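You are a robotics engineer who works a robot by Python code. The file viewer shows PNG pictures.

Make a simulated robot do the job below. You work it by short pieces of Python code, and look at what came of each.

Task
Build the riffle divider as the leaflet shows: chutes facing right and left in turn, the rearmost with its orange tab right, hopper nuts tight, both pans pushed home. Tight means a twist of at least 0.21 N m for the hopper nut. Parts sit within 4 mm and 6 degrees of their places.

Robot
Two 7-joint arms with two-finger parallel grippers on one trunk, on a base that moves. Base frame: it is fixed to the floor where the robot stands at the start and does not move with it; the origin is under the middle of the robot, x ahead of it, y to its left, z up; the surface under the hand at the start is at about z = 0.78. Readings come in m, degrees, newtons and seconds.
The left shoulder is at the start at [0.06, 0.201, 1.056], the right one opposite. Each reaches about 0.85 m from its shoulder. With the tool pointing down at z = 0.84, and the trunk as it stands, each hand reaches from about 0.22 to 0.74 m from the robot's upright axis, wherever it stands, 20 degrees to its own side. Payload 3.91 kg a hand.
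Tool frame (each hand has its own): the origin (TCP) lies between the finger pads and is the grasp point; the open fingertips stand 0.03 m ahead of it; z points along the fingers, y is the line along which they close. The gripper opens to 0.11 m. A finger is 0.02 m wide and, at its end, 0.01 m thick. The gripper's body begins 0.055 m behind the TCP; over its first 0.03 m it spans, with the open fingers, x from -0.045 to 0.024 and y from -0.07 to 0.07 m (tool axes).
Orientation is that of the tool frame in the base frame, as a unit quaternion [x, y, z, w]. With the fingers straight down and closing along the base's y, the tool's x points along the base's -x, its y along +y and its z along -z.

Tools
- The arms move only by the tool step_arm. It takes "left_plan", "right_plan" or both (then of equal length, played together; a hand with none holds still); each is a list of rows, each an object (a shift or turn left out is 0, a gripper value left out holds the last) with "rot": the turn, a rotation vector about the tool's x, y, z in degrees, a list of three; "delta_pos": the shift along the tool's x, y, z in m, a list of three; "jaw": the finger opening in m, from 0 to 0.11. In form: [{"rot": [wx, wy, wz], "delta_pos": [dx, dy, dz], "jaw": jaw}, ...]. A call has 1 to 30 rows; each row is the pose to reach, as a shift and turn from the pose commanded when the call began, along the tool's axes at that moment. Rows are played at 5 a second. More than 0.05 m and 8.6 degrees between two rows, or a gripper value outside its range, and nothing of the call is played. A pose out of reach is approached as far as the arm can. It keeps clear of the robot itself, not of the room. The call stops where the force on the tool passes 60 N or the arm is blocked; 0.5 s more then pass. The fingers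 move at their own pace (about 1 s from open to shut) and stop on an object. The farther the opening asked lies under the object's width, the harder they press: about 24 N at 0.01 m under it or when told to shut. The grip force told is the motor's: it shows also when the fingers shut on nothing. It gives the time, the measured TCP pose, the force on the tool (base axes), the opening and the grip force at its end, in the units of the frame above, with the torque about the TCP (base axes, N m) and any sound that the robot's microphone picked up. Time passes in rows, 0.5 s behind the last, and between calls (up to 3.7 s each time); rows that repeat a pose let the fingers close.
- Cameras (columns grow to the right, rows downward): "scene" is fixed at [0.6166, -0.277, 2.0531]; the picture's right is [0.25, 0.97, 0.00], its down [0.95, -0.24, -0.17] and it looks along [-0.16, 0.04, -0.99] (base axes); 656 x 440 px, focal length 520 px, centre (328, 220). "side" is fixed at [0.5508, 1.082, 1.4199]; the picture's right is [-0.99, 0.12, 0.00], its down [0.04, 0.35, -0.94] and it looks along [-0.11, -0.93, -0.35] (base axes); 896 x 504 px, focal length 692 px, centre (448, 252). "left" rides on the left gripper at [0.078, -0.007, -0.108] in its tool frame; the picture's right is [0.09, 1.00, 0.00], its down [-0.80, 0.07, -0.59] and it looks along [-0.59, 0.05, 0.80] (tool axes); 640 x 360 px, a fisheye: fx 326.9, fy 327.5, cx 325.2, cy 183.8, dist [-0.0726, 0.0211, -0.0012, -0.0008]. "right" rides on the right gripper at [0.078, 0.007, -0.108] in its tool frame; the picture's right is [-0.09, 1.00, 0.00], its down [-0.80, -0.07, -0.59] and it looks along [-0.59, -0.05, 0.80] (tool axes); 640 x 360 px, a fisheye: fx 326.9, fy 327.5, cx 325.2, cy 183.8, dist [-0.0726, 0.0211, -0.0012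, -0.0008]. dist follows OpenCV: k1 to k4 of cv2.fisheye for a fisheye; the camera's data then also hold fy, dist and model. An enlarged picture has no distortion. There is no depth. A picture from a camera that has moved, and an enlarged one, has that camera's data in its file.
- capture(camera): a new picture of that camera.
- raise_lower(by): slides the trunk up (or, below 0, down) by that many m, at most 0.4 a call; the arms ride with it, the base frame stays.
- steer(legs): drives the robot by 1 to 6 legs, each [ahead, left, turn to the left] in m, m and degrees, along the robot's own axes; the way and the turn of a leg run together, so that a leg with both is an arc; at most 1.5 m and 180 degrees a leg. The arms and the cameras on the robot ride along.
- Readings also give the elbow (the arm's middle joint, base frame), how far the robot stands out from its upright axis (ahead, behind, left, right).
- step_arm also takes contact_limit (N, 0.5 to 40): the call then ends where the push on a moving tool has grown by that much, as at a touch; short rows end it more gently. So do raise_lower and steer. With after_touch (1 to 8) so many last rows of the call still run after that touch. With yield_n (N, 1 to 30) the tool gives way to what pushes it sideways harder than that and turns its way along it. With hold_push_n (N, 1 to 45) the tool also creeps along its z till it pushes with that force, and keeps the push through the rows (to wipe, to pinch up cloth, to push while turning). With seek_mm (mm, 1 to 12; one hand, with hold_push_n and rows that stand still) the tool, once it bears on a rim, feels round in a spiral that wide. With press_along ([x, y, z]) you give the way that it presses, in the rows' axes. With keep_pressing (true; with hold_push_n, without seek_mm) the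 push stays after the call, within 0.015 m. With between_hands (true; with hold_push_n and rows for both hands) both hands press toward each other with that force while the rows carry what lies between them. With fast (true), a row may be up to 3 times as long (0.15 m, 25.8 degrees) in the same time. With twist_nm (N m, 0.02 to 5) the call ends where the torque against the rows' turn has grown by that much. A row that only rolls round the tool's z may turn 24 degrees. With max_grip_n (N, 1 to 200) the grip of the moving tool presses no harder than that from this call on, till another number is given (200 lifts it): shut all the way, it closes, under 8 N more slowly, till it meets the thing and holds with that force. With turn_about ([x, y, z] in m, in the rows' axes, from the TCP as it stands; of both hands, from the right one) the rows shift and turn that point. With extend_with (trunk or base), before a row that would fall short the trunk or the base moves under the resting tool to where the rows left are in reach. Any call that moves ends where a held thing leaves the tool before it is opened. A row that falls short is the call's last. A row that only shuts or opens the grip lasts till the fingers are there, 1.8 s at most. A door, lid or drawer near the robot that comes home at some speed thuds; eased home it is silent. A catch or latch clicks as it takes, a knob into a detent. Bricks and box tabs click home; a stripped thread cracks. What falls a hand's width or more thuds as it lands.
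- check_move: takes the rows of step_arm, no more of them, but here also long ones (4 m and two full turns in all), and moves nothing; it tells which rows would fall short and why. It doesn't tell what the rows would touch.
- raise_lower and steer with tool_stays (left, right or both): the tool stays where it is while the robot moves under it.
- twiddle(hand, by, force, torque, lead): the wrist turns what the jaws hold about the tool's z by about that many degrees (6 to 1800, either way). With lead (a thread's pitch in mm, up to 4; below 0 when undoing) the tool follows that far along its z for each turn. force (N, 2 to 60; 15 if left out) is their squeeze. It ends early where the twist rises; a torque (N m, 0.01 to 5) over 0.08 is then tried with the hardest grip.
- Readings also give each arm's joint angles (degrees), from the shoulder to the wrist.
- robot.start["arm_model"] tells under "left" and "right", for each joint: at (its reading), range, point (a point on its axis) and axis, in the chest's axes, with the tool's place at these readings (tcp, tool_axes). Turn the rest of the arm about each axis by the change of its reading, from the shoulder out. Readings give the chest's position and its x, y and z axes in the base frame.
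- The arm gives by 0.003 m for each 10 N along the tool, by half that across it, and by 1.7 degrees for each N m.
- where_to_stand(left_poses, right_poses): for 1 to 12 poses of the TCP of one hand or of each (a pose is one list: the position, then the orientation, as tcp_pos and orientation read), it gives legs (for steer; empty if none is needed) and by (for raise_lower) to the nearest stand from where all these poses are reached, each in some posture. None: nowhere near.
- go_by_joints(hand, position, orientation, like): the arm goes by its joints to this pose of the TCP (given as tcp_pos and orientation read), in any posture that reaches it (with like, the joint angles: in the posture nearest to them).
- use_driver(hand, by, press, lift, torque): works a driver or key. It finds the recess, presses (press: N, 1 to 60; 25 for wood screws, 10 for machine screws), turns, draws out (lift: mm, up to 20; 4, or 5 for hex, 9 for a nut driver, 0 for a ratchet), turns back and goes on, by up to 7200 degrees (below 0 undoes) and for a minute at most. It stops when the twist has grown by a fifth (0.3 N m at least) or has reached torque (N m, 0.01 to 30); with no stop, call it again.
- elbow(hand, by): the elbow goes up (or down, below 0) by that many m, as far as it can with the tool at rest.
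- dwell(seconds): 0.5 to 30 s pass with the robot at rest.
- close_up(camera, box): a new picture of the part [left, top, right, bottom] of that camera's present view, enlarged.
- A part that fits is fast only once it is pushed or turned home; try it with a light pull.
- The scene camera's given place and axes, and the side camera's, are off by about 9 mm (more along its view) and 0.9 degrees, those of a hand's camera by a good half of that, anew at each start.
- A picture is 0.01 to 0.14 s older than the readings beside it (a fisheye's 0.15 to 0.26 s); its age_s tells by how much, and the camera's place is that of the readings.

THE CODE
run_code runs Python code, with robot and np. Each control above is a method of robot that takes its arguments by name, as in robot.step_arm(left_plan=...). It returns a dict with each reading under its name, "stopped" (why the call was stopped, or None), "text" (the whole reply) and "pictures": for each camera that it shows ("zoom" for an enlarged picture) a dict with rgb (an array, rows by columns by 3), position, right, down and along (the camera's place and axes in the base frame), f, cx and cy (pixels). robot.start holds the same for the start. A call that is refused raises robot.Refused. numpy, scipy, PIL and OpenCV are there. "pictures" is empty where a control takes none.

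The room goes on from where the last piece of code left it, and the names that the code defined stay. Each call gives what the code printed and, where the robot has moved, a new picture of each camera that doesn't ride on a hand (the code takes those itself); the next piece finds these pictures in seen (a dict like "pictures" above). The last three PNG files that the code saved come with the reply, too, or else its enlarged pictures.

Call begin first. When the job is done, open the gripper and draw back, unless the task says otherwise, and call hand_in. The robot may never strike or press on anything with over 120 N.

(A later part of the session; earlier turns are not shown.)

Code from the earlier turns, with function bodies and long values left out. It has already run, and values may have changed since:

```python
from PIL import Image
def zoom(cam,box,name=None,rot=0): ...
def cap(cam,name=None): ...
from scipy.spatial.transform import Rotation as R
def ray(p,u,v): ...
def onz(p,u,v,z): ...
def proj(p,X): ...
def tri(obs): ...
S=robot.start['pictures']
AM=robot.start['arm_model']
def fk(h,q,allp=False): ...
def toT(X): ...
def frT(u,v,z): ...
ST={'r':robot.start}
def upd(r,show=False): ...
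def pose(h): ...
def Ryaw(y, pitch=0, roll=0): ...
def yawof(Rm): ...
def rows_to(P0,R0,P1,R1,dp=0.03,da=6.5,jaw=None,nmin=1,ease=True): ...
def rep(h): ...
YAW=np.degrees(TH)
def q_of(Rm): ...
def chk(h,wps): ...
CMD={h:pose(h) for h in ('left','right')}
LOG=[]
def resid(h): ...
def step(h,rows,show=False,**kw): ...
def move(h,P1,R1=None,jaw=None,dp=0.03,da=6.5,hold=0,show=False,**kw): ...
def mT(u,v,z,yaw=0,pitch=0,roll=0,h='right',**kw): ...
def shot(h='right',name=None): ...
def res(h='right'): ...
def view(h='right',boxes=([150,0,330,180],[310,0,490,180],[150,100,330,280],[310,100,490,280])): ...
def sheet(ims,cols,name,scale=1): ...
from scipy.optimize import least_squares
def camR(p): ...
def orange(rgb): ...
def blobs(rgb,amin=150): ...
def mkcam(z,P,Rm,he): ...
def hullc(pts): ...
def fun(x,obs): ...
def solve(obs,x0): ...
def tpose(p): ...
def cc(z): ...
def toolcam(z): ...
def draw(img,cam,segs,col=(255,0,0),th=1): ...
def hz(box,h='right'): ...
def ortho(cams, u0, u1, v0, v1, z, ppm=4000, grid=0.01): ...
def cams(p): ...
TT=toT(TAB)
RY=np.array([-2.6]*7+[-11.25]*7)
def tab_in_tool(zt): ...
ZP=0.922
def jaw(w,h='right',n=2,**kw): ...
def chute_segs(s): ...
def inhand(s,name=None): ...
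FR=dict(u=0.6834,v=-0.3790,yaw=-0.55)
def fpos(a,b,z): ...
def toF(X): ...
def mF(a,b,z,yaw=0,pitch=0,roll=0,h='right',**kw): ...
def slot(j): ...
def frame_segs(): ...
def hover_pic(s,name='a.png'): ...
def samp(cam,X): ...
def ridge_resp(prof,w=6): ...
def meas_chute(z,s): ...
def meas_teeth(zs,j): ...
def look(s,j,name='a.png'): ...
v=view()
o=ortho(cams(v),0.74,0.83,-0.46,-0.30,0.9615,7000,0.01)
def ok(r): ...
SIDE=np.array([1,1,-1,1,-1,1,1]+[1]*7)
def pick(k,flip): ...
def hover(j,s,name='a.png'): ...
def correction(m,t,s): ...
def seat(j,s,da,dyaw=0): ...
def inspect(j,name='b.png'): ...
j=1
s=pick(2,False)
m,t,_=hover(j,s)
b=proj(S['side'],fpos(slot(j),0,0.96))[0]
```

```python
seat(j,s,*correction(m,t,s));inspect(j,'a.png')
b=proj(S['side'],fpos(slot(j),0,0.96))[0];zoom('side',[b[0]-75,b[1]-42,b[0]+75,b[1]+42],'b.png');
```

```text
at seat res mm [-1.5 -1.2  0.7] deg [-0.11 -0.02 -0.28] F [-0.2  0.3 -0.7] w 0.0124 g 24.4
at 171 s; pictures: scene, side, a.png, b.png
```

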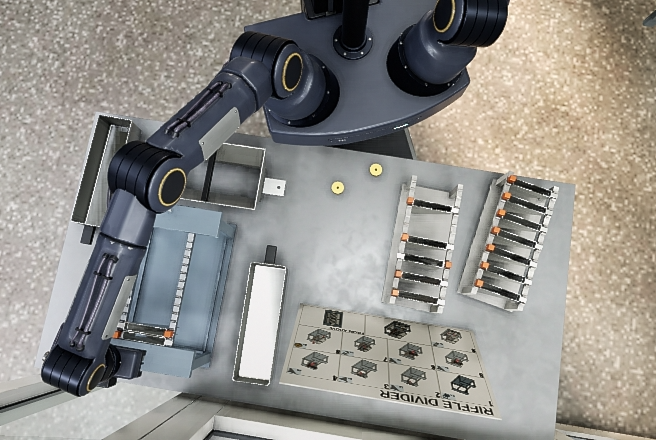

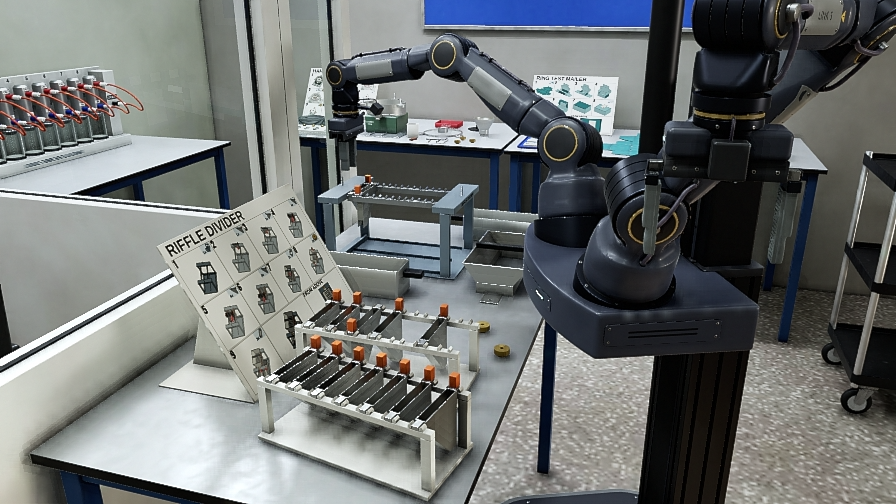

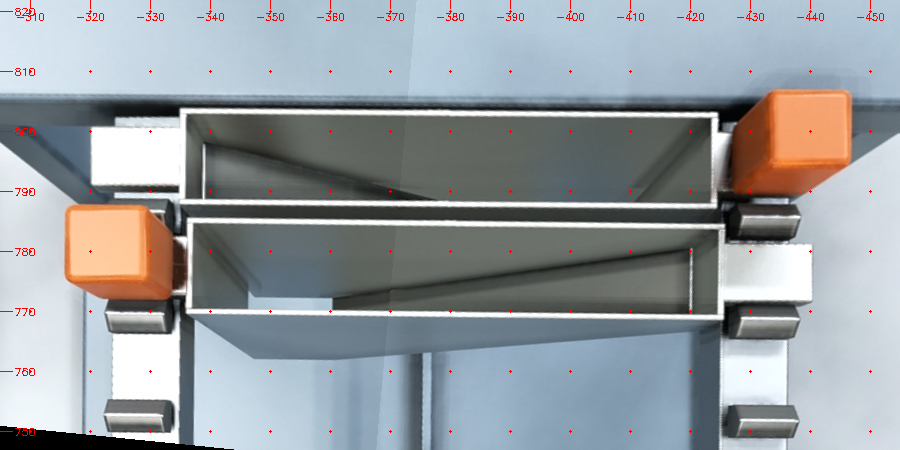

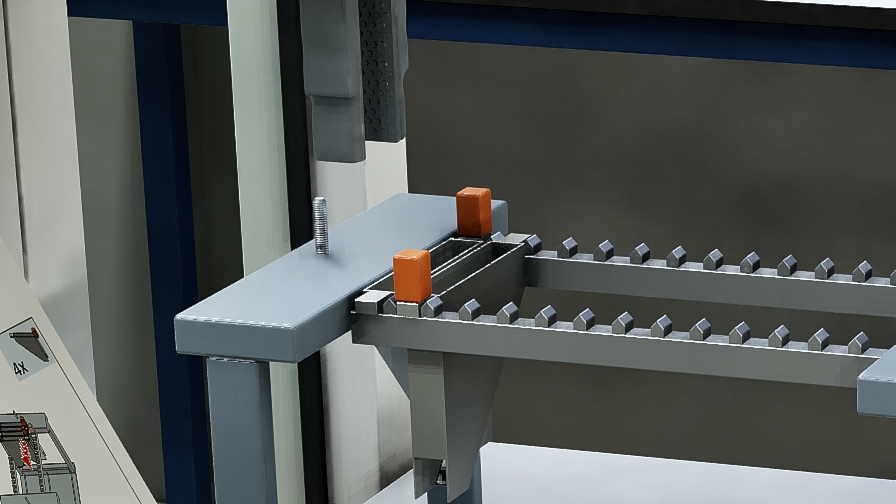

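```python
def bt(s): return -s*0.0532+0.0002
def hover(j,s,name='a.png'):
    a0=max(min(slot(j)-0.02,0.04),slot(13))
    ok(mF(a0,bt(s)+s*0.003,1.125,dp=0.03,hold=1))
    ok(mF(a0,bt(s)+s*0.003,1.035,dp=0.015,contact_limit=5))
    ok(mF(max(slot(j)-0.002,slot(13)),bt(s)+s*0.002,1.033,dp=0.012))
    ok(mF(slot(j),bt(s),1.007,dp=0.008,hold=3,contact_limit=4));res()
    return look(s,j,name)
def seat(j,s,da,dyaw=0):
    a=slot(j)+da;b=bt(s)
    ok(mF(a,b,1.006,dyaw,hold=1))
    ok(mF(a,b,0.997,dyaw,dp=0.002,hold=2,contact_limit=3))
    r=ok(mF(a,b,0.9952,dyaw,hold=4));print('at seat',end=' ');res()
    if r['right_wrist_force'][2]>4: raise RuntimeError('early contact')
    jaw(0.030,n=3)
    ok(mF(a,b,1.04,dyaw,dp=0.012))
PLAN={2:(6,False),3:(4,False),4:(5,False),5:(3,True),6:(13,False),7:(1,True),8:(12,False),9:(7,True),10:(11,False),11:(8,True),12:(10,False),13:(9,True)}
def do(jj):
    global j,s,m,t
    j=jj;print('--- slot',j);s=pick(*PLAN[j]);assert s==(1 if j%2==0 else -1)
    m,t,ov=hover(j,s);c=correction(m,t,s);print('corr',round(c[0]*1e3,2),round(c[1],2))
    if abs(c[0])>0.002 or abs(c[1])>0.9 or m[2]>0.0005: raise RuntimeError('check hover')
    seat(j,s,*c);return inspect(j,None)
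os_=[do(2),do(3)];sheet(os_,1,'b.png')
```

```text
--- slot 2
tab in tool [ 0.37 -1.52 56.3 ]
res mm [ 0.4 -0.3  0.3] deg [-0.04  0.23 -0.33] F [-0.4  1.1  0.5] w 0.0122 g 23.8
res mm [-2.1 -1.5 -0.3] deg [ 0.02 -0.11 -0.15] F [-0.3  0.2 -0.3] w 0.0122 g 24.2
chute x mm (tab end, far end, misfit) [0.67 0.56 0.06] teeth {-1: [(np.float64(0.5), 22), (np.float64(1.3), 24)], 1: [(np.float64(1.1), 101), (np.float64(1.2), 98), (np.float64(1.2), 104)]}
corr 0.67 0.06
at seat res mm [-1.5  0.1  1.5] deg [-0.   -0.   -0.21] F [-0.6  0.9 -0.2] w 0.0122 g 23.5
--- slot 3
tab in tool [ 0.62 -0.18 56.3 ]
res mm [ 0.2 -0.2  1.1] deg [-0.13  0.09 -0.33] F [-0.1 -0.1  0.1] w 0.0126 g 24.0
res mm [-1.4 -0.6  0.4] deg [-0.   -0.   -0.15] F [-0.4  0.1 -1. ] w 0.0126 g 23.4
chute x mm (tab end, far end, misfit) [1.05 1.11 0.08] teeth {-1: [(np.float64(1.2), 89), (np.float64(1.4), 98), (np.float64(1.5), 98)], 1: [(np.float64(0.4), 25), (np.float64(0.6), 21)]}
corr 1.25 0.03
at seat res mm [-0.3 -0.2  2.1] deg [-0.   -0.   -0.18] F [ 0.   0.  -0.8] w 0.0126 g 23.9
at 252 s; pictures: scene, side, a.png, b.png
```

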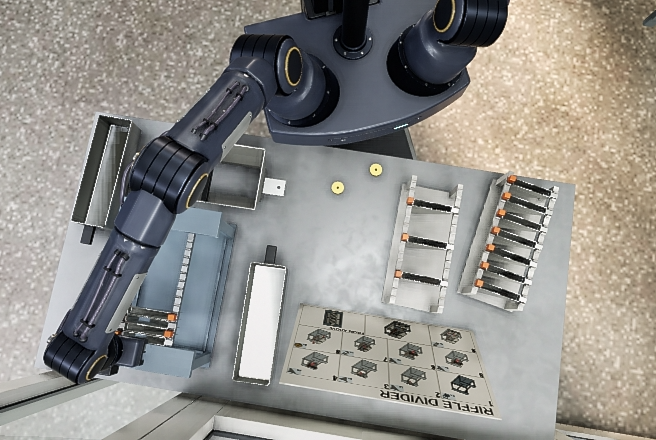

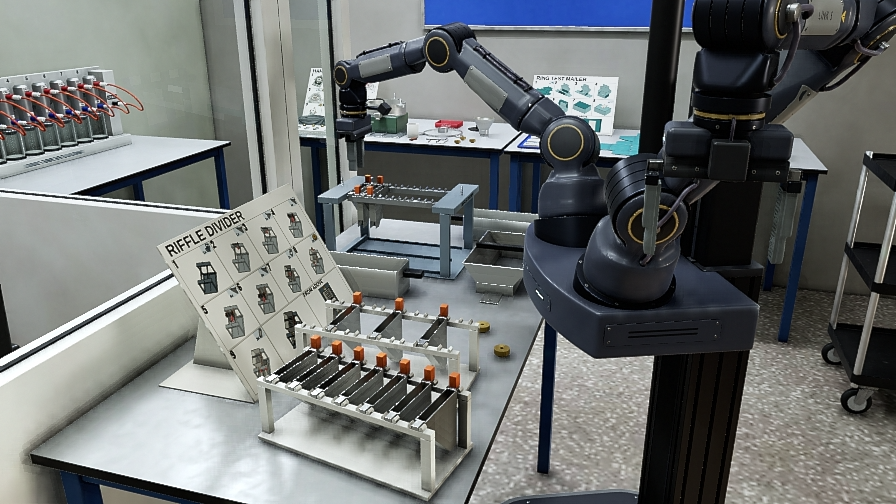

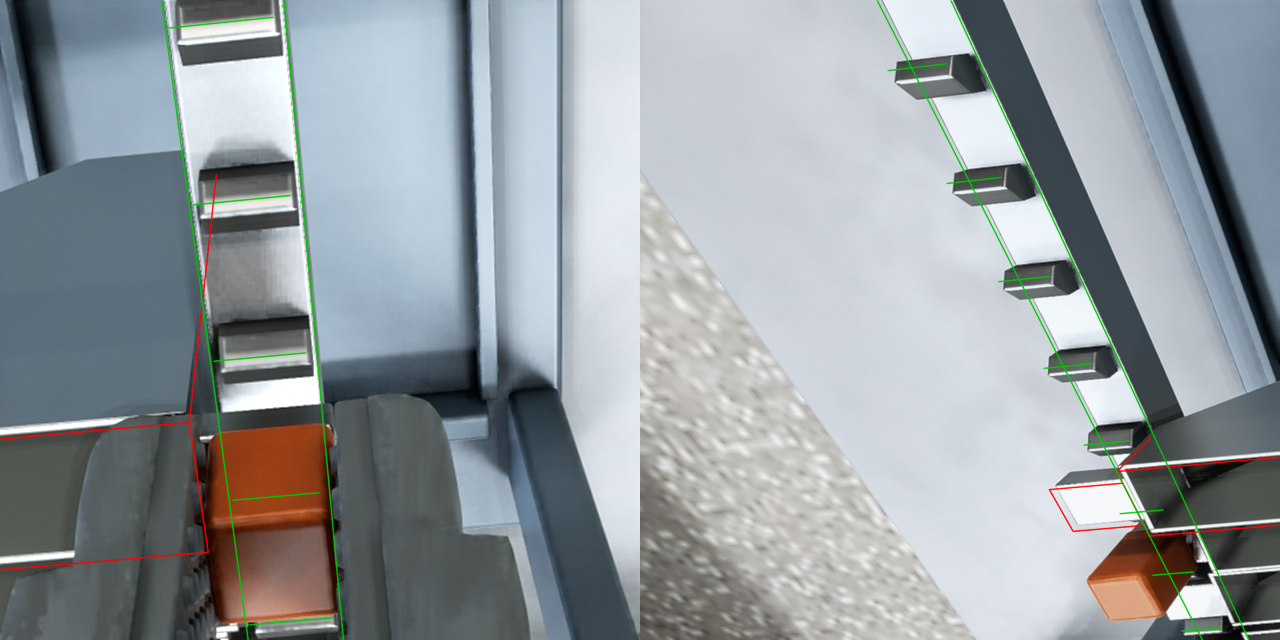

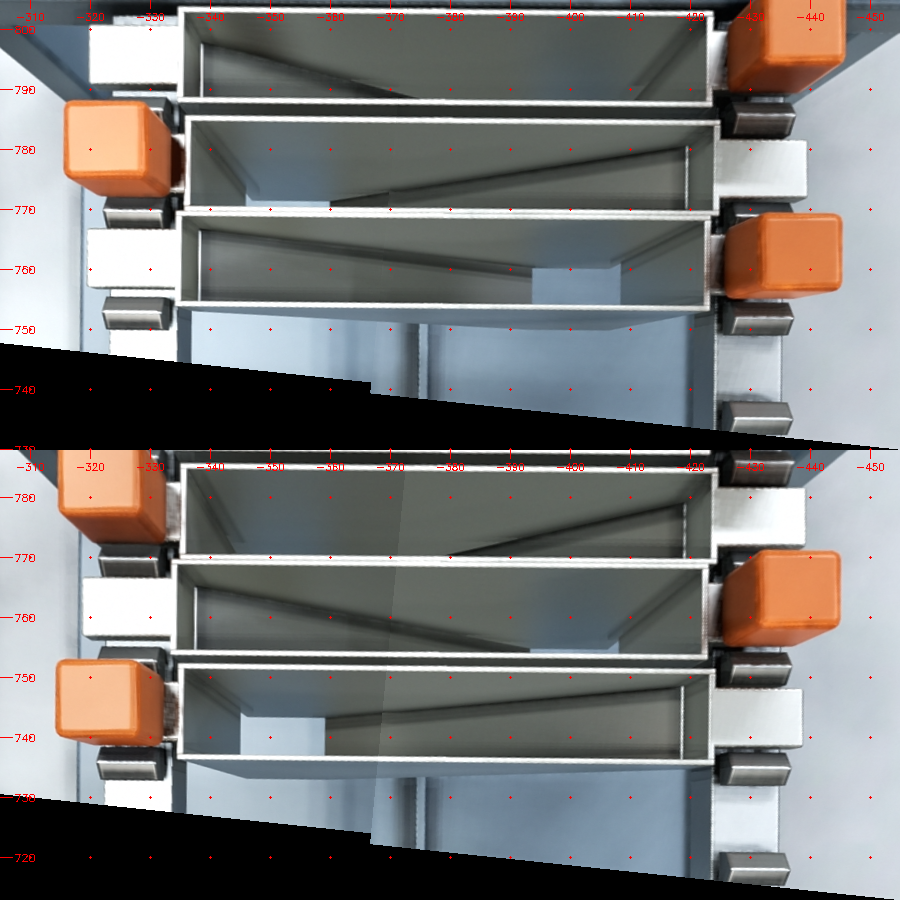

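```python
def correction(m,t,s):
    tv={sb:[x for x,w in t[sb] if w>28] for sb in t};allv=tv[1]+tv[-1]
    tm=np.median(allv)*1e-3 if allv else 0.0009
    tm=float(np.clip(tm,-0.001,0.0025))
    e0,e1=tm+m[0]-0.0014,tm+m[1]-0.0014
    return e0,np.degrees(-s*(e1-e0)/0.1056)
rep('right');print(ST['r']['right_elbow'])
os_=[do(4)];rep('right');os_.append(do(5));rep('right');print(ST['r']['right_elbow']);sheet(os_,1,'b.png')
```

```text
right T [ 0.8014 -0.38    1.0393] yaw -23.90 z [ 0.  0. -1.] F [-0.1  0.1  0.6] M [-0.02 -0.02 -0.02] w 0.0301 g 0.1 q [24.8, 46.7, -30.3, 46.6, 7.4, 76.5, -20.8] chest z 1.1362
[0.3731, -0.455, 1.3216]
--- slot 4
tab in tool [ 0.77 -0.41 56.3 ]
res mm [-0.   1.4  0.3] deg [-0.02  0.11 -0.08] F [-0.4 -0.7  0.3] w 0.0122 g 23.8
res mm [-1.  -1.2 -0.2] deg [ 0.05 -0.22 -0.04] F [-0.6  0.9 -0.4] w 0.0122 g 23.6
chute x mm (tab end, far end, misfit) [0.43 0.31 0.07] teeth {-1: [(np.float64(1.0), 27), (np.float64(1.0), 23)], 1: [(np.float64(1.8), 92), (np.float64(1.8), 95), (np.float64(1.8), 98)]}
corr 0.83 0.06
at seat res mm [-0.2  0.4  0.3] deg [ 0.05 -0.22 -0.1 ] F [ 0.2  0.3 -0.8] w 0.0122 g 24.2
right T [ 0.7851 -0.3794  1.04  ] yaw -23.79 z [ 0.0039  0.0008 -1.    ] F [-0.9  0.4  0.1] M [0.02 0.01 0.04] w 0.0306 g 0.1 q [17.0, 46.6, -46.9, 53.6, 19.8, 74.4, -27.6] chest z 1.1337
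--- slot 5
tab in tool [ 0.6   0.45 56.3 ]
res mm [-0.6  1.1 -0.2] deg [-0.02  0.11 -0.08] F [ 0.  -0.1 -0.4] w 0.0123 g 24.2
res mm [-0.6 -0.9 -0.1] deg [ 0.13 -0.09 -0.15] F [-0.5 -0.1 -0.7] w 0.0123 g 23.9
chute x mm (tab end, far end, misfit) [1.36 1.46 0.06] teeth {-1: [(np.float64(0.7), 99), (np.float64(0.9), 96), (np.float64(1.0), 104)], 1: [(np.float64(2.5), 27), (np.float64(0.0), 25)]}
corr 0.86 0.06
at seat res mm [-0.8 -1.4  0.2] deg [ 0.13 -0.09 -0.07] F [0.6 0.3 0.2] w 0.0123 g 23.8
right T [ 0.7689 -0.3809  1.0407] yaw -23.77 z [ 0.0016  0.0024 -1.    ] F [0.5 0.6 0.3] M [ 0.02 -0.04  0.01] w 0.0304 g 0.0 q [17.0, 43.0, -43.3, 59.0, 15.5, 71.5, -26.9] chest z 1.1361
[0.368, -0.4211, 1.3447]
at 333 s; pictures: scene, side, a.png, b.png
```

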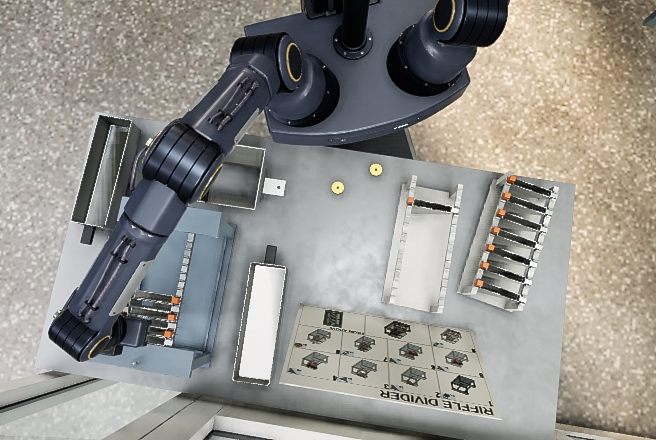

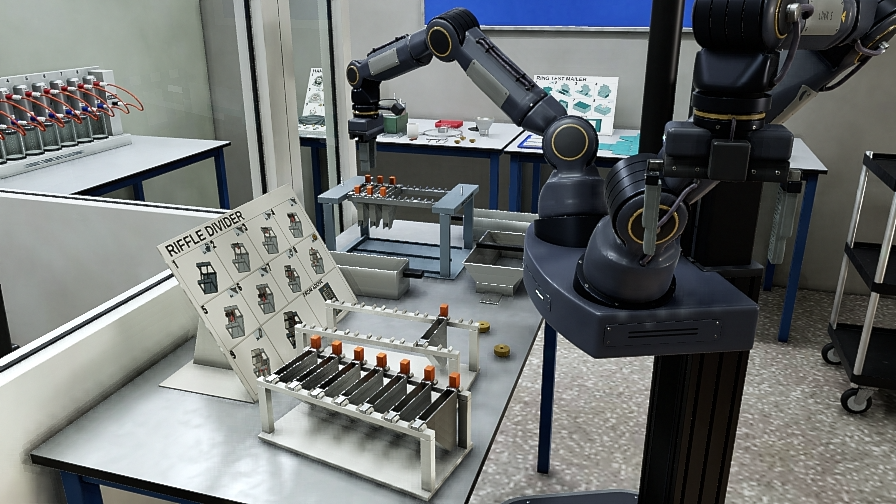

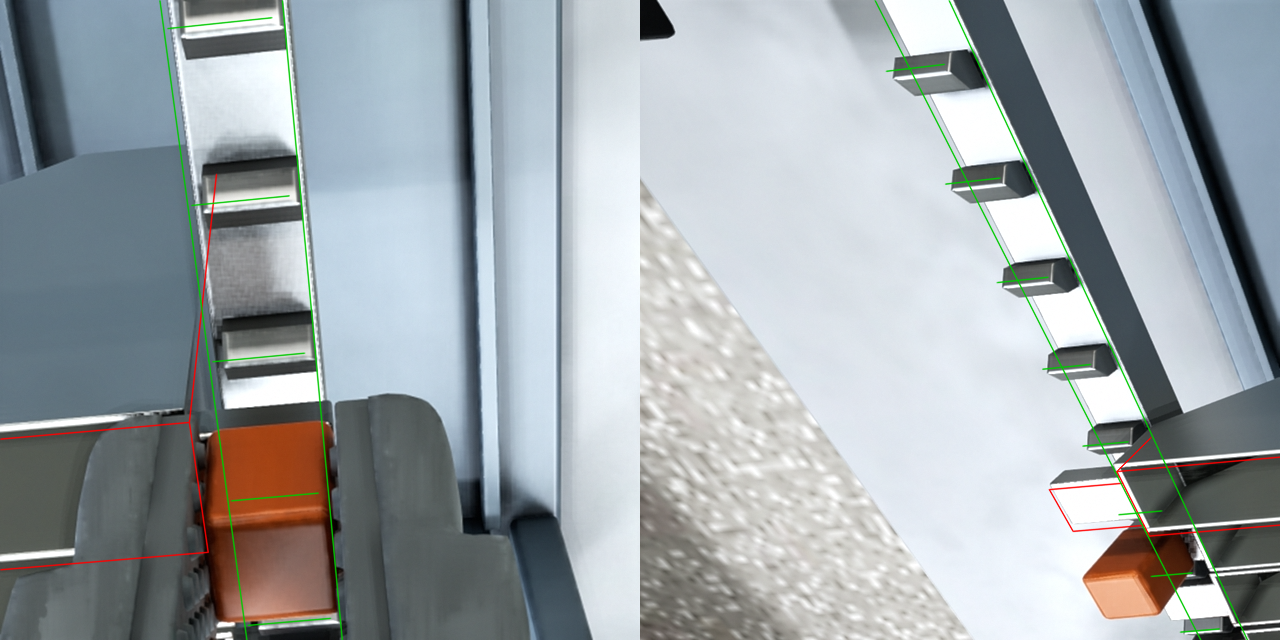

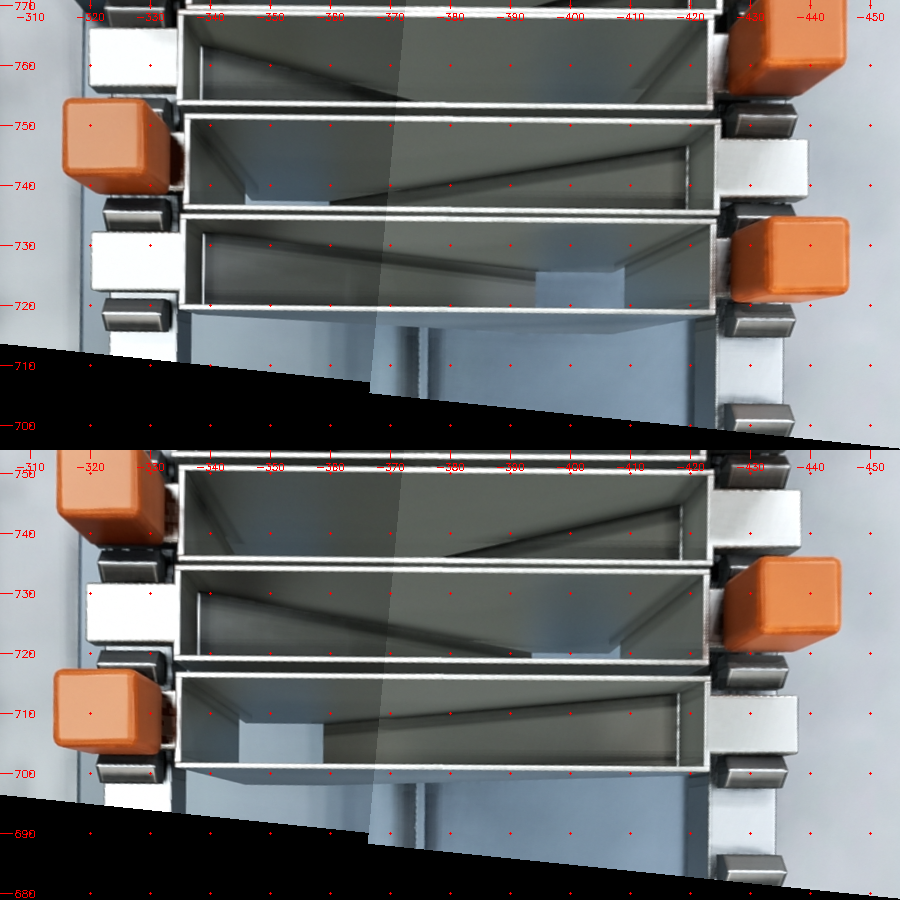

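```python
def correction(m,t,s):
    tv={sb:[x for x,w in t[sb] if w>40] for sb in t};allv=tv[1]+tv[-1]
    tm=np.median(allv)*1e-3 if allv else 0.0012
    tm=float(np.clip(tm,-0.001,0.0025));bias=0.0018 if s==1 else 0.0011
    e0,e1=tm+m[0]-bias,tm+m[1]-bias
    return e0,np.degrees(-s*(e1-e0)/0.1056)
os_=[]
for jj in (6,7,8):
    os_.append(do(jj));rep('right')
sheet(os_,1,'b.png')
```

```text
--- slot 6
tab in tool [-0.27  1.16 56.3 ]
res mm [ 0.1  0.4 -0.4] deg [-0.23 -0.02  0.01] F [ 0.   0.2 -0.3] w 0.0122 g 24.2
res mm [-1.2 -0.2  0.9] deg [0.11 0.02 0.1 ] F [-0.   0.1 -0.8] w 0.0122 g 24.1
chute x mm (tab end, far end, misfit) [ 0.16 -0.07  0.05] teeth {-1: [(np.float64(0.0), 27), (np.float64(0.9), 28)], 1: [(np.float64(0.8), 102), (np.float64(0.9), 104), (np.float64(1.0), 104)]}
corr -0.74 0.13
at seat res mm [-0.8 -0.1  1.5] deg [ 0.13 -0.09 -0.03] F [ 2.  -0.7  0.6] w 0.0122 g 23.8
right T [ 0.7505 -0.3794  1.0407] yaw -23.65 z [ 0.0016  0.0024 -1.    ] F [-1.1 -0.   0. ] M [0. 0. 0.] w 0.0305 g 0.2 q [-111.1, -47.3, -115.4, 64.9, -61.1, 85.3, 10.4] chest z 1.1359
--- slot 7
  >> ['right hand out of reach, approached as far as the arm can: row 16 (row 16: joint 1 at its end (1 is at the shoulder); short by 0.007 m and 2.0 degrees)']
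  >> ['right hand out of reach, approached as far as the arm can: row 1 (row 1: joint 1 at its end (1 is at the shoulder); short by 0.006 m and 2.0 degrees)']
Traceback (most recent call last):
  File "code28", line 10, in <module>
    os_.append(do(jj));rep('right')
               ~~^^^^
  File "code26", line 21, in do
    j=jj;print('--- slot',j);s=pick(*PLAN[j]);assert s==(1 if j%2==0 else -1)
                               ~~~~^^^^^^^^^^
  File "code24", line 13, in pick
    X,z1=tab_in_tool(0.955-0.8987);print('tab in tool',(X*1e3).round(2))
                                                        ~^~~~
TypeError: unsupported operand type(s) for *: 'NoneType' and 'float'
at 381 s; pictures: scene, side, a.png
```

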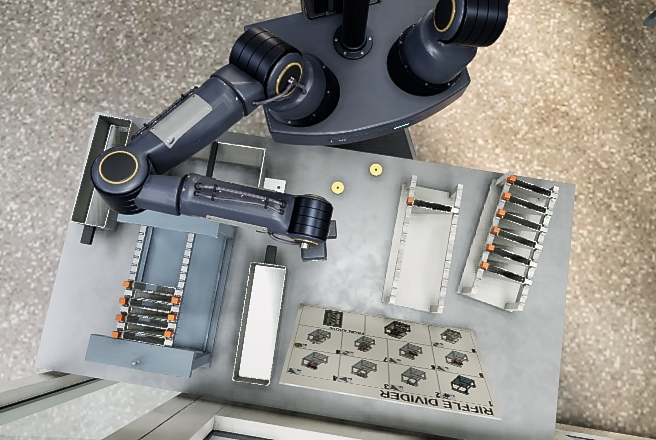

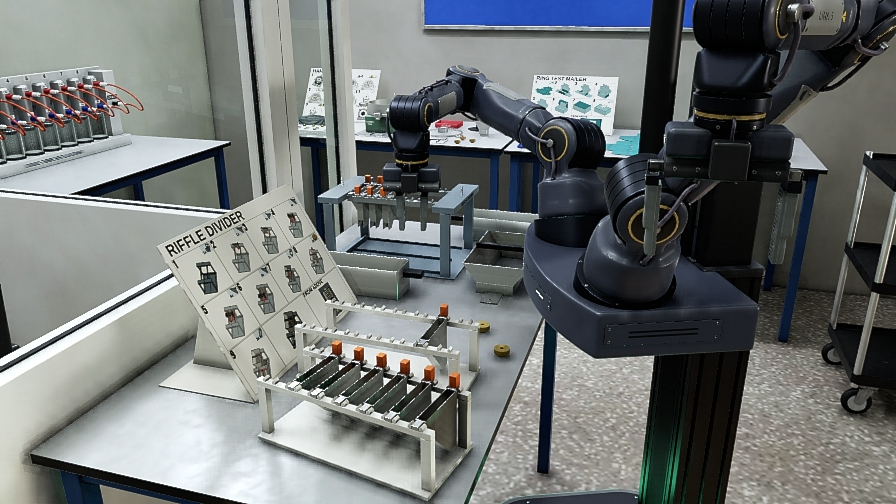

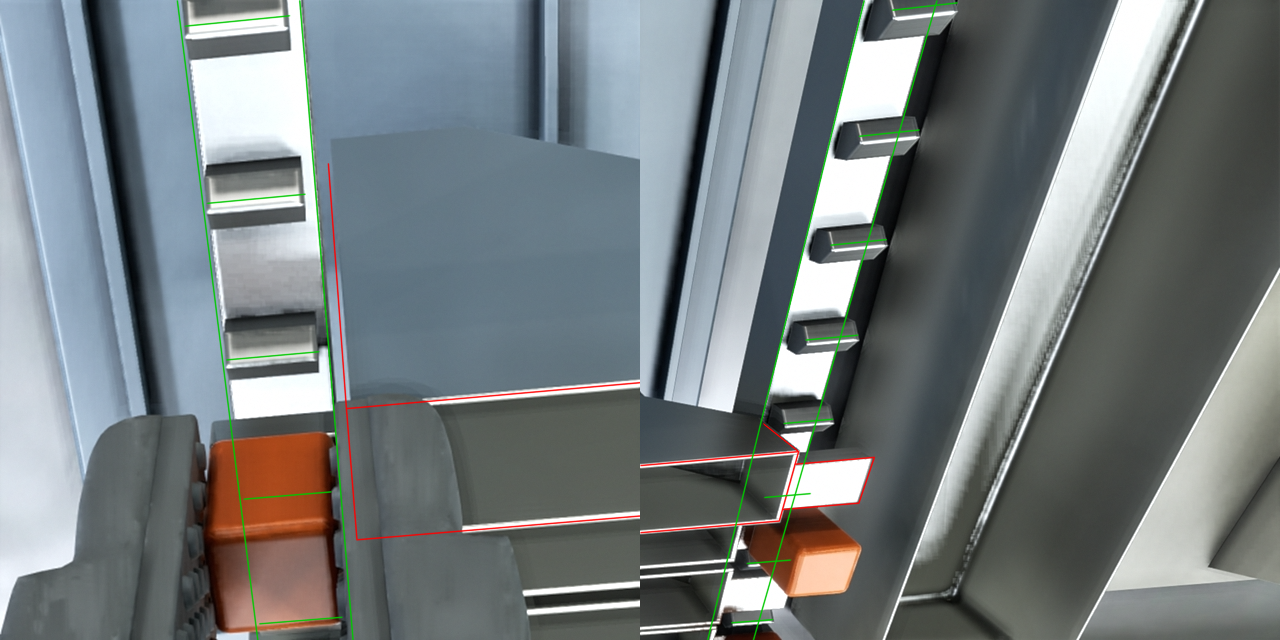

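```python
def step(h,rows,show=False,**kw):
    P0,R0=CMD[h]
    r=upd(getattr(robot,'step_arm')(**{h+'_plan':rows},**kw),show)
    last=rows[-1]
    if 'out of reach' in r['text'] and not r.get('stopped'): r['stopped']='out of reach'
    if r.get('stopped') or any(k in kw for k in ('hold_push_n','yield_n')):
        CMD[h]=pose(h)
    else:
        CMD[h]=(P0+R0@np.array(last.get('delta_pos',[0,0,0])),R0@R.from_rotvec(last.get('rot',[0,0,0]),degrees=True).as_matrix())
        a,b=resid(h);LOG.append((h,CMD[h][0].copy(),a,b))
        if np.abs(a).max()>6 or np.abs(b).max()>2: r['stopped']='large residual';print('LARGE RESIDUAL',a,b)
    return r
upd(robot.dwell(seconds=0.5),True);CMD['right']=pose('right');rep('right')
P=toT(CMD['right'][0])
print(chk('right',[(frT(P[0],P[1]-0.04,P[2]+0.03),CMD['right'][1]),(frT(P[0],P[1]-0.06,1.18),CMD['right'][1])]))
sheet(os_,1,'b.png')
```

```text
time: 381.0
left_tcp_pos: [0.2072, 0.4448, 1.1996]
left_orientation: [-0.573, 0.82, 0.003, -0.002]
left_wrist_force: [-0.4, -0.8, -0.3]
left_mean force: [0.04, -0.16, 0.45]
left_torque: [-0.02, -0.01, -0.01]
left_width: 0.1099
left_grip_force: 0.1
left_joint angles: [-8.3, -32.9, -43.8, 99.4, -39.1, 92.2, 30.8]
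left_elbow: [-0.0362, 0.2503, 1.3933]
right_tcp_pos: [0.4704, -0.268, 1.0032]
right_orientation: [-0.638, 0.77, 0.0, 0.001]
right_wrist_force: [-0.4, -0.1, -0.4]
right_mean force: [0.02, 0.03, -0.37]
right_torque: [-0.03, 0.0, 0.02]
right_width: 0.0327
right_grip_force: 0.1
right_joint angles: [-128.7, -59.5, -96.9, 119.3, -74.8, 87.8, -15.7]
right_elbow: [0.3274, -0.5529, 1.2191]
trunk travel left (down, up): [-0.58, 0.01]
robot x, y, heading: [0.0863, -0.076, 0.1]
stands out: [0.442, 0.287, 0.572, 0.544]
chest position: [0.0891, -0.0747, 1.1359]
chest axes: [[1.0, 0.0, -0.0007], [0.0, 1.0, -0.0002], [0.0007, 0.0002, 1.0]]
right T [ 0.5379 -0.061   1.0032] yaw 79.29 z [ 0.0009  0.0018 -1.    ] F [-0.3 -0.2 -0.4] M [-0.03 -0.01  0.02] w 0.0327 g 0.1 q [-128.7, -59.5, -96.9, 119.3, -74.8, 87.8, -15.7] chest z 1.1359
every row is in reach
at 381 s; pictures: scene, side, b.png
```

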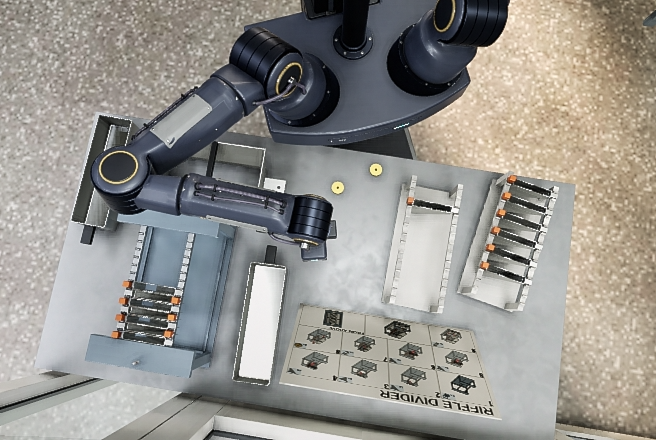

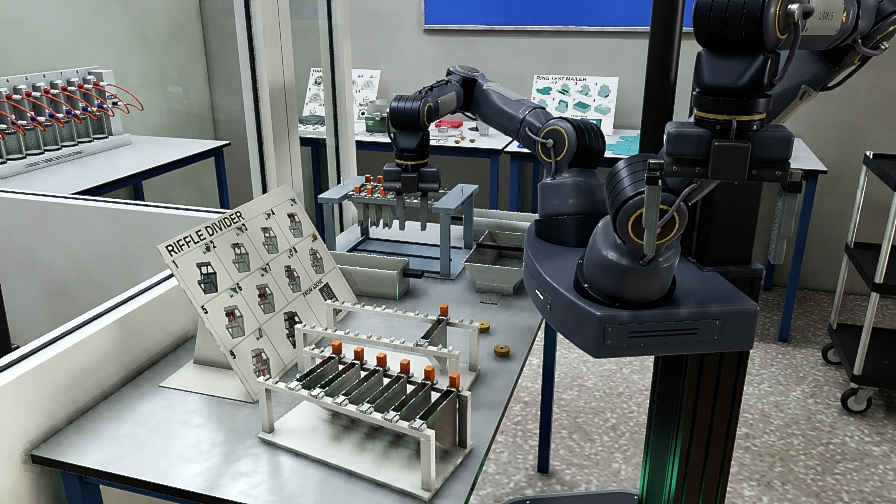

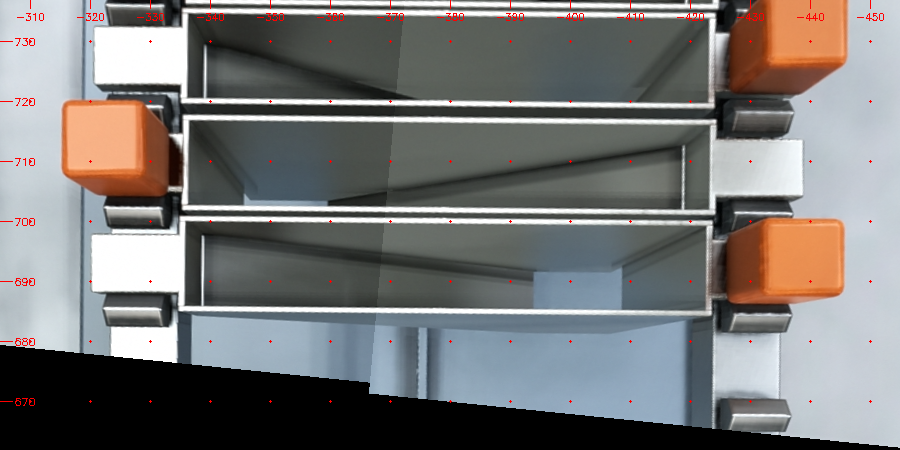

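```python
def gbj(h,P,Rm,like,show=False):
    r=upd(robot.go_by_joints(hand=h,position=list(map(float,P)),orientation=q_of(Rm),like=list(map(float,like))),show)
    CMD[h]=(np.array(P,float),Rm) if not r.get('stopped') else pose(h)
    return r
ok(move('right',frT(P[0],P[1]-0.04,P[2]+0.03)));ok(move('right',frT(P[0],P[1]-0.06,1.19)));rep('right')
LIKE=[10,10,15,100,-25,70,30]
r=gbj('right',frT(0.53,-0.12,1.19),Ryaw(YAW+30),LIKE,True);res()
for i in range(6):
    ok(mT(0.53,-0.12+0.01*i,1.18-0.015*i,30,hold=2));res()
rep('right')
```

```text
right T [ 0.5402 -0.1228  1.1901] yaw 79.29 z [ 0.0036  0.0026 -1.    ] F [-0.6  0.2  0. ] M [-0.03  0.01 -0.01] w 0.0327 g 0.0 q [-110.7, -29.1, -76.6, 104.6, -43.8, 96.1, -39.9] chest z 1.1352
time: 387.5
left_tcp_pos: [0.2078, 0.4463, 1.2007]
left_orientation: [-0.573, 0.82, 0.002, -0.002]
left_wrist_force: [0.0, 0.6, -0.1]
left_torque: [-0.02, 0.03, -0.03]
left_width: 0.1099
left_grip_force: 0.0
left_joint angles: [-8.3, -32.9, -43.8, 99.4, -39.1, 92.2, 30.8]
left_elbow: [-0.0356, 0.2507, 1.3936]
right_tcp_pos: [0.4399, -0.3195, 1.1895]
right_orientation: [-0.06, 0.998, -0.002, -0.002]
right_wrist_force: [-0.5, -0.5, -0.1]
right_torque: [0.0, 0.02, -0.03]
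right_width: 0.0327
right_grip_force: 0.1
right_joint angles: [-29.0, -0.9, -19.3, 105.7, -20.5, 79.5, 7.3]
right_elbow: [0.1433, -0.3942, 1.4515]
trunk travel left (down, up): [-0.58, 0.01]
robot x, y, heading: [0.0863, -0.076, 0.1]
stands out: [0.399, 0.287, 0.573, 0.387]
chest position: [0.0882, -0.0756, 1.1369]
chest axes: [[1.0, 0.0, -0.0003], [0.0, 1.0, -0.0004], [0.0003, 0.0004, 1.0]]
res mm [ 0.2 -0.4 -0.5] deg [-0.31  0.1   0.08] F [-0.3 -0.7 -0.1] w 0.0327 g 0.1
res mm [-0.4 -1.1 -1. ] deg [-0.31  0.1   0.2 ] F [ 0.3  1.2 -0.3] w 0.0327 g 0.1
res mm [-0.4 -0.9 -0.3] deg [-0.21  0.15  0.31] F [ 0.1  0.5 -0.2] w 0.0327 g 0.1
res mm [-1.9  1.5 -0.4] deg [-0.21  0.15  0.2 ] F [0.2 1.5 0.6] w 0.0327 g 0.1
res mm [0.1 1.6 0.7] deg [-0.21  0.15  0.2 ] F [-0.   0.1  0. ] w 0.0327 g 0.0
res mm [0.4 0.6 1.1] deg [-0.21  0.15  0.2 ] F [-0.9 -0.2  0.1] w 0.0327 g 0.2
res mm [-0.9  0.6 -0.9] deg [-0.21  0.15  0.2 ] F [-0.3  0.2 -1. ] w 0.0327 g 0.0
right T [ 0.5291 -0.0694  1.1041] yaw 7.00 z [-0.0027 -0.0036 -1.    ] F [-0.3  0.2 -1. ] M [ 0.   -0.03 -0.01] w 0.0327 g 0.0 q [-28.2, 10.4, -18.6, 113.4, -19.0, 61.7, 12.5] chest z 1.137
at 392 s; pictures: scene, side
```

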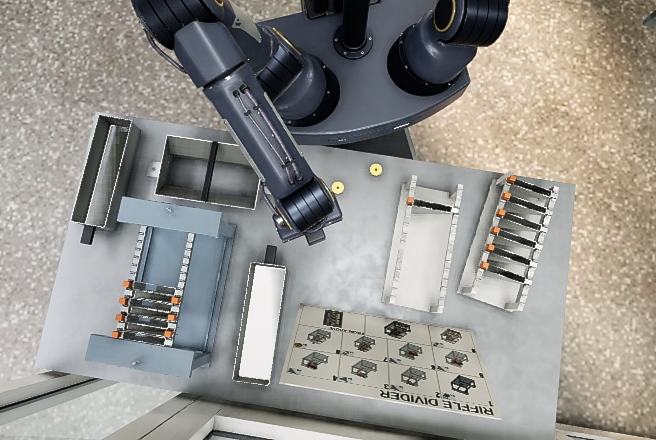

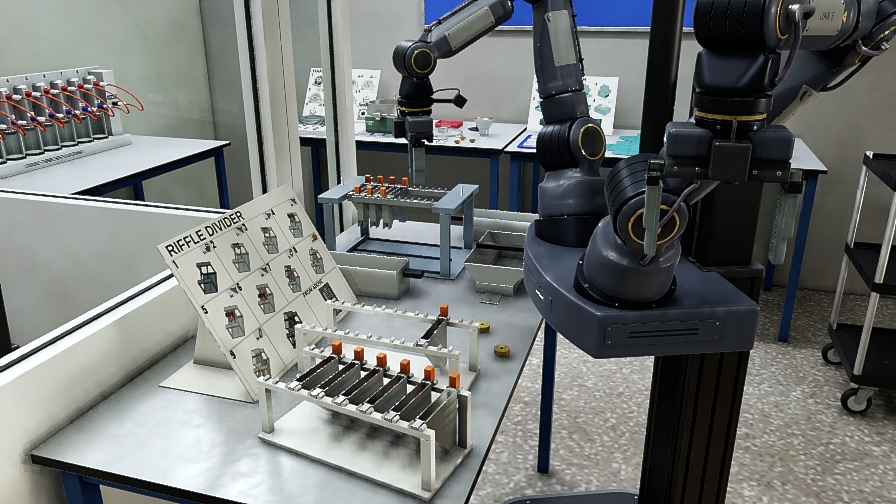

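```python
def ik(h,P,Rm,q0,fix=None,w=0.0005):
    r=ST['r'];C=np.array(r['chest position']);A=np.array(r['chest axes']).T
    Pc=A.T@(np.array(P)-C);Rc=A.T@Rm;rg=np.array(AM[h]['range']);q0=np.array(q0,float)
    def f(q):
        p,o=fk(h,q);e=[(p-Pc)*100,R.from_matrix(o@Rc.T).as_rotvec()*20,(q-q0)*w]
        if fix: e.append([(q[fix[0]]-fix[1])*0.1])
        return np.concatenate(e)
    s=least_squares(f,np.clip(q0,rg[:,0]+1,rg[:,1]-1),bounds=(rg[:,0],rg[:,1]))
    p,o,pts,_=fk(h,s.x,True)
    return s.x,np.linalg.norm(p-Pc),A@pts[3]+C
for q3 in (-20,0,15,30,45):
    q,e,el=ik('right',frT(0.56,0.0,1.07),Ryaw(YAW),[0,30,15,90,-20,65,50],fix=(2,q3));print(q.round(1),round(e,4),el)
def pick(k,flip):
    y=RY[k]+(180 if flip else 0);s=SIDE[k]*(-1 if flip else 1)
    P=toT(CMD['right'][0])
    if P[2]<1.04: ok(move('right',frT(P[0],P[1],1.05)))
    ok(mT(0.56,0.0,1.09,y*0.5,jaw=0.032,dp=0.04,da=7.5))
    q,e,el=ik('right',*CMD['right'],[0,30,15,90,-20,65,50-y*0.5],fix=(2,20))
    print('q before',ST['r']['right_joint angles'])
    if abs(ST['r']['right_joint angles'][2]-20)>8: ok(gbj('right',*CMD['right'],q));print('q after',ST['r']['right_joint angles'])
    ok(mT(TT[k,0],TT[k,1],1.02,y,dp=0.035,da=7.5))
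    ok(mT(TT[k,0],TT[k,1],0.955,y,dp=0.02,hold=3))
    X,z1=tab_in_tool(0.955-0.8987);print('tab in tool',(X*1e3).round(2))
    if abs(X[0]-0.0008)>0.002 or abs(X[1])>0.002: raise RuntimeError('tab off')
    P=frT(TT[k,0],TT[k,1],ZP)+CMD['right'][1]@np.array([0,X[1],0])
    ok(move('right',P,dp=0.008,hold=2,contact_limit=5))
    r=ok(jaw(0.0,n=3));res()
    if not 0.010<r['right_width']<0.014: raise RuntimeError('bad grip')
    ok(move('right',P+[0,0,0.018],dp=0.006,contact_limit=6))
    ok(move('right',P+[0,0,0.15],dp=0.018))
    ok(mT(0.53,0.05,1.115,y*0.5,dp=0.03))
    ok(mT(0.6,-0.22,1.125,0,dp=0.03))
    return s
os_=[do(7)];rep('right');sheet(os_,1,'b.png')
```

```text
[-30.7  25.6 -20.  105.  -13.3  56.   43.4] 0.0 [ 0.2721 -0.3098  1.4498]
[-15.   24.4   0.  105.  -22.8  58.2  51.6] 0.0 [ 0.2815 -0.3469  1.4394]
[ -3.2  25.   15.  104.9 -29.4  60.6  57.3] 0.0 [ 0.2895 -0.3728  1.4283]
[  8.3  27.1  30.  104.9 -36.1  63.8  62.9] 0.0 [ 0.2993 -0.3994  1.4128]
[ 19.   31.2  45.  104.9 -43.4  68.4  68.9] 0.0 [ 0.3121 -0.4281  1.3901]
--- slot 7
q before [-22.1, 22.5, -7.2, 103.6, -19.3, 60.9, -39.8]
q after [-2.1, 23.4, 17.9, 103.2, -28.9, 64.8, -31.5]
tab in tool [ 1.19  0.54 56.3 ]
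res mm [-0.2  1.  -2.3] deg [ 0.    0.   -0.08] F [-0.5 -1.2  0.4] w 0.0125 g 24.0
res mm [ 0.8  0.1 -0.7] deg [-0.2  -0.16  0.1 ] F [-0.6 -0.1 -1.2] w 0.0125 g 24.3
chute x mm (tab end, far end, misfit) [0.32 0.57 0.04] teeth {-1: [(np.float64(0.5), 98), (np.float64(0.6), 95), (np.float64(0.6), 99)], 1: [(np.float64(2.5), 30), (np.float64(0.5), 29)]}
corr -0.18 0.14
at seat res mm [ 0.2  0.7 -0.8] deg [-0.2  -0.16 -0.04] F [-0.6  0.5 -1. ] w 0.0125 g 23.9
right T [ 0.7349 -0.3794  1.0404] yaw -23.77 z [-0.002  -0.0004 -1.    ] F [ 0.8 -0.1 -0.1] M [-0.    0.01  0.01] w 0.0304 g 0.0 q [33.4, 32.0, -8.6, 69.4, -11.6, 66.2, -13.0] chest z 1.1362
at 433 s; pictures: scene, side, a.png, b.png
```

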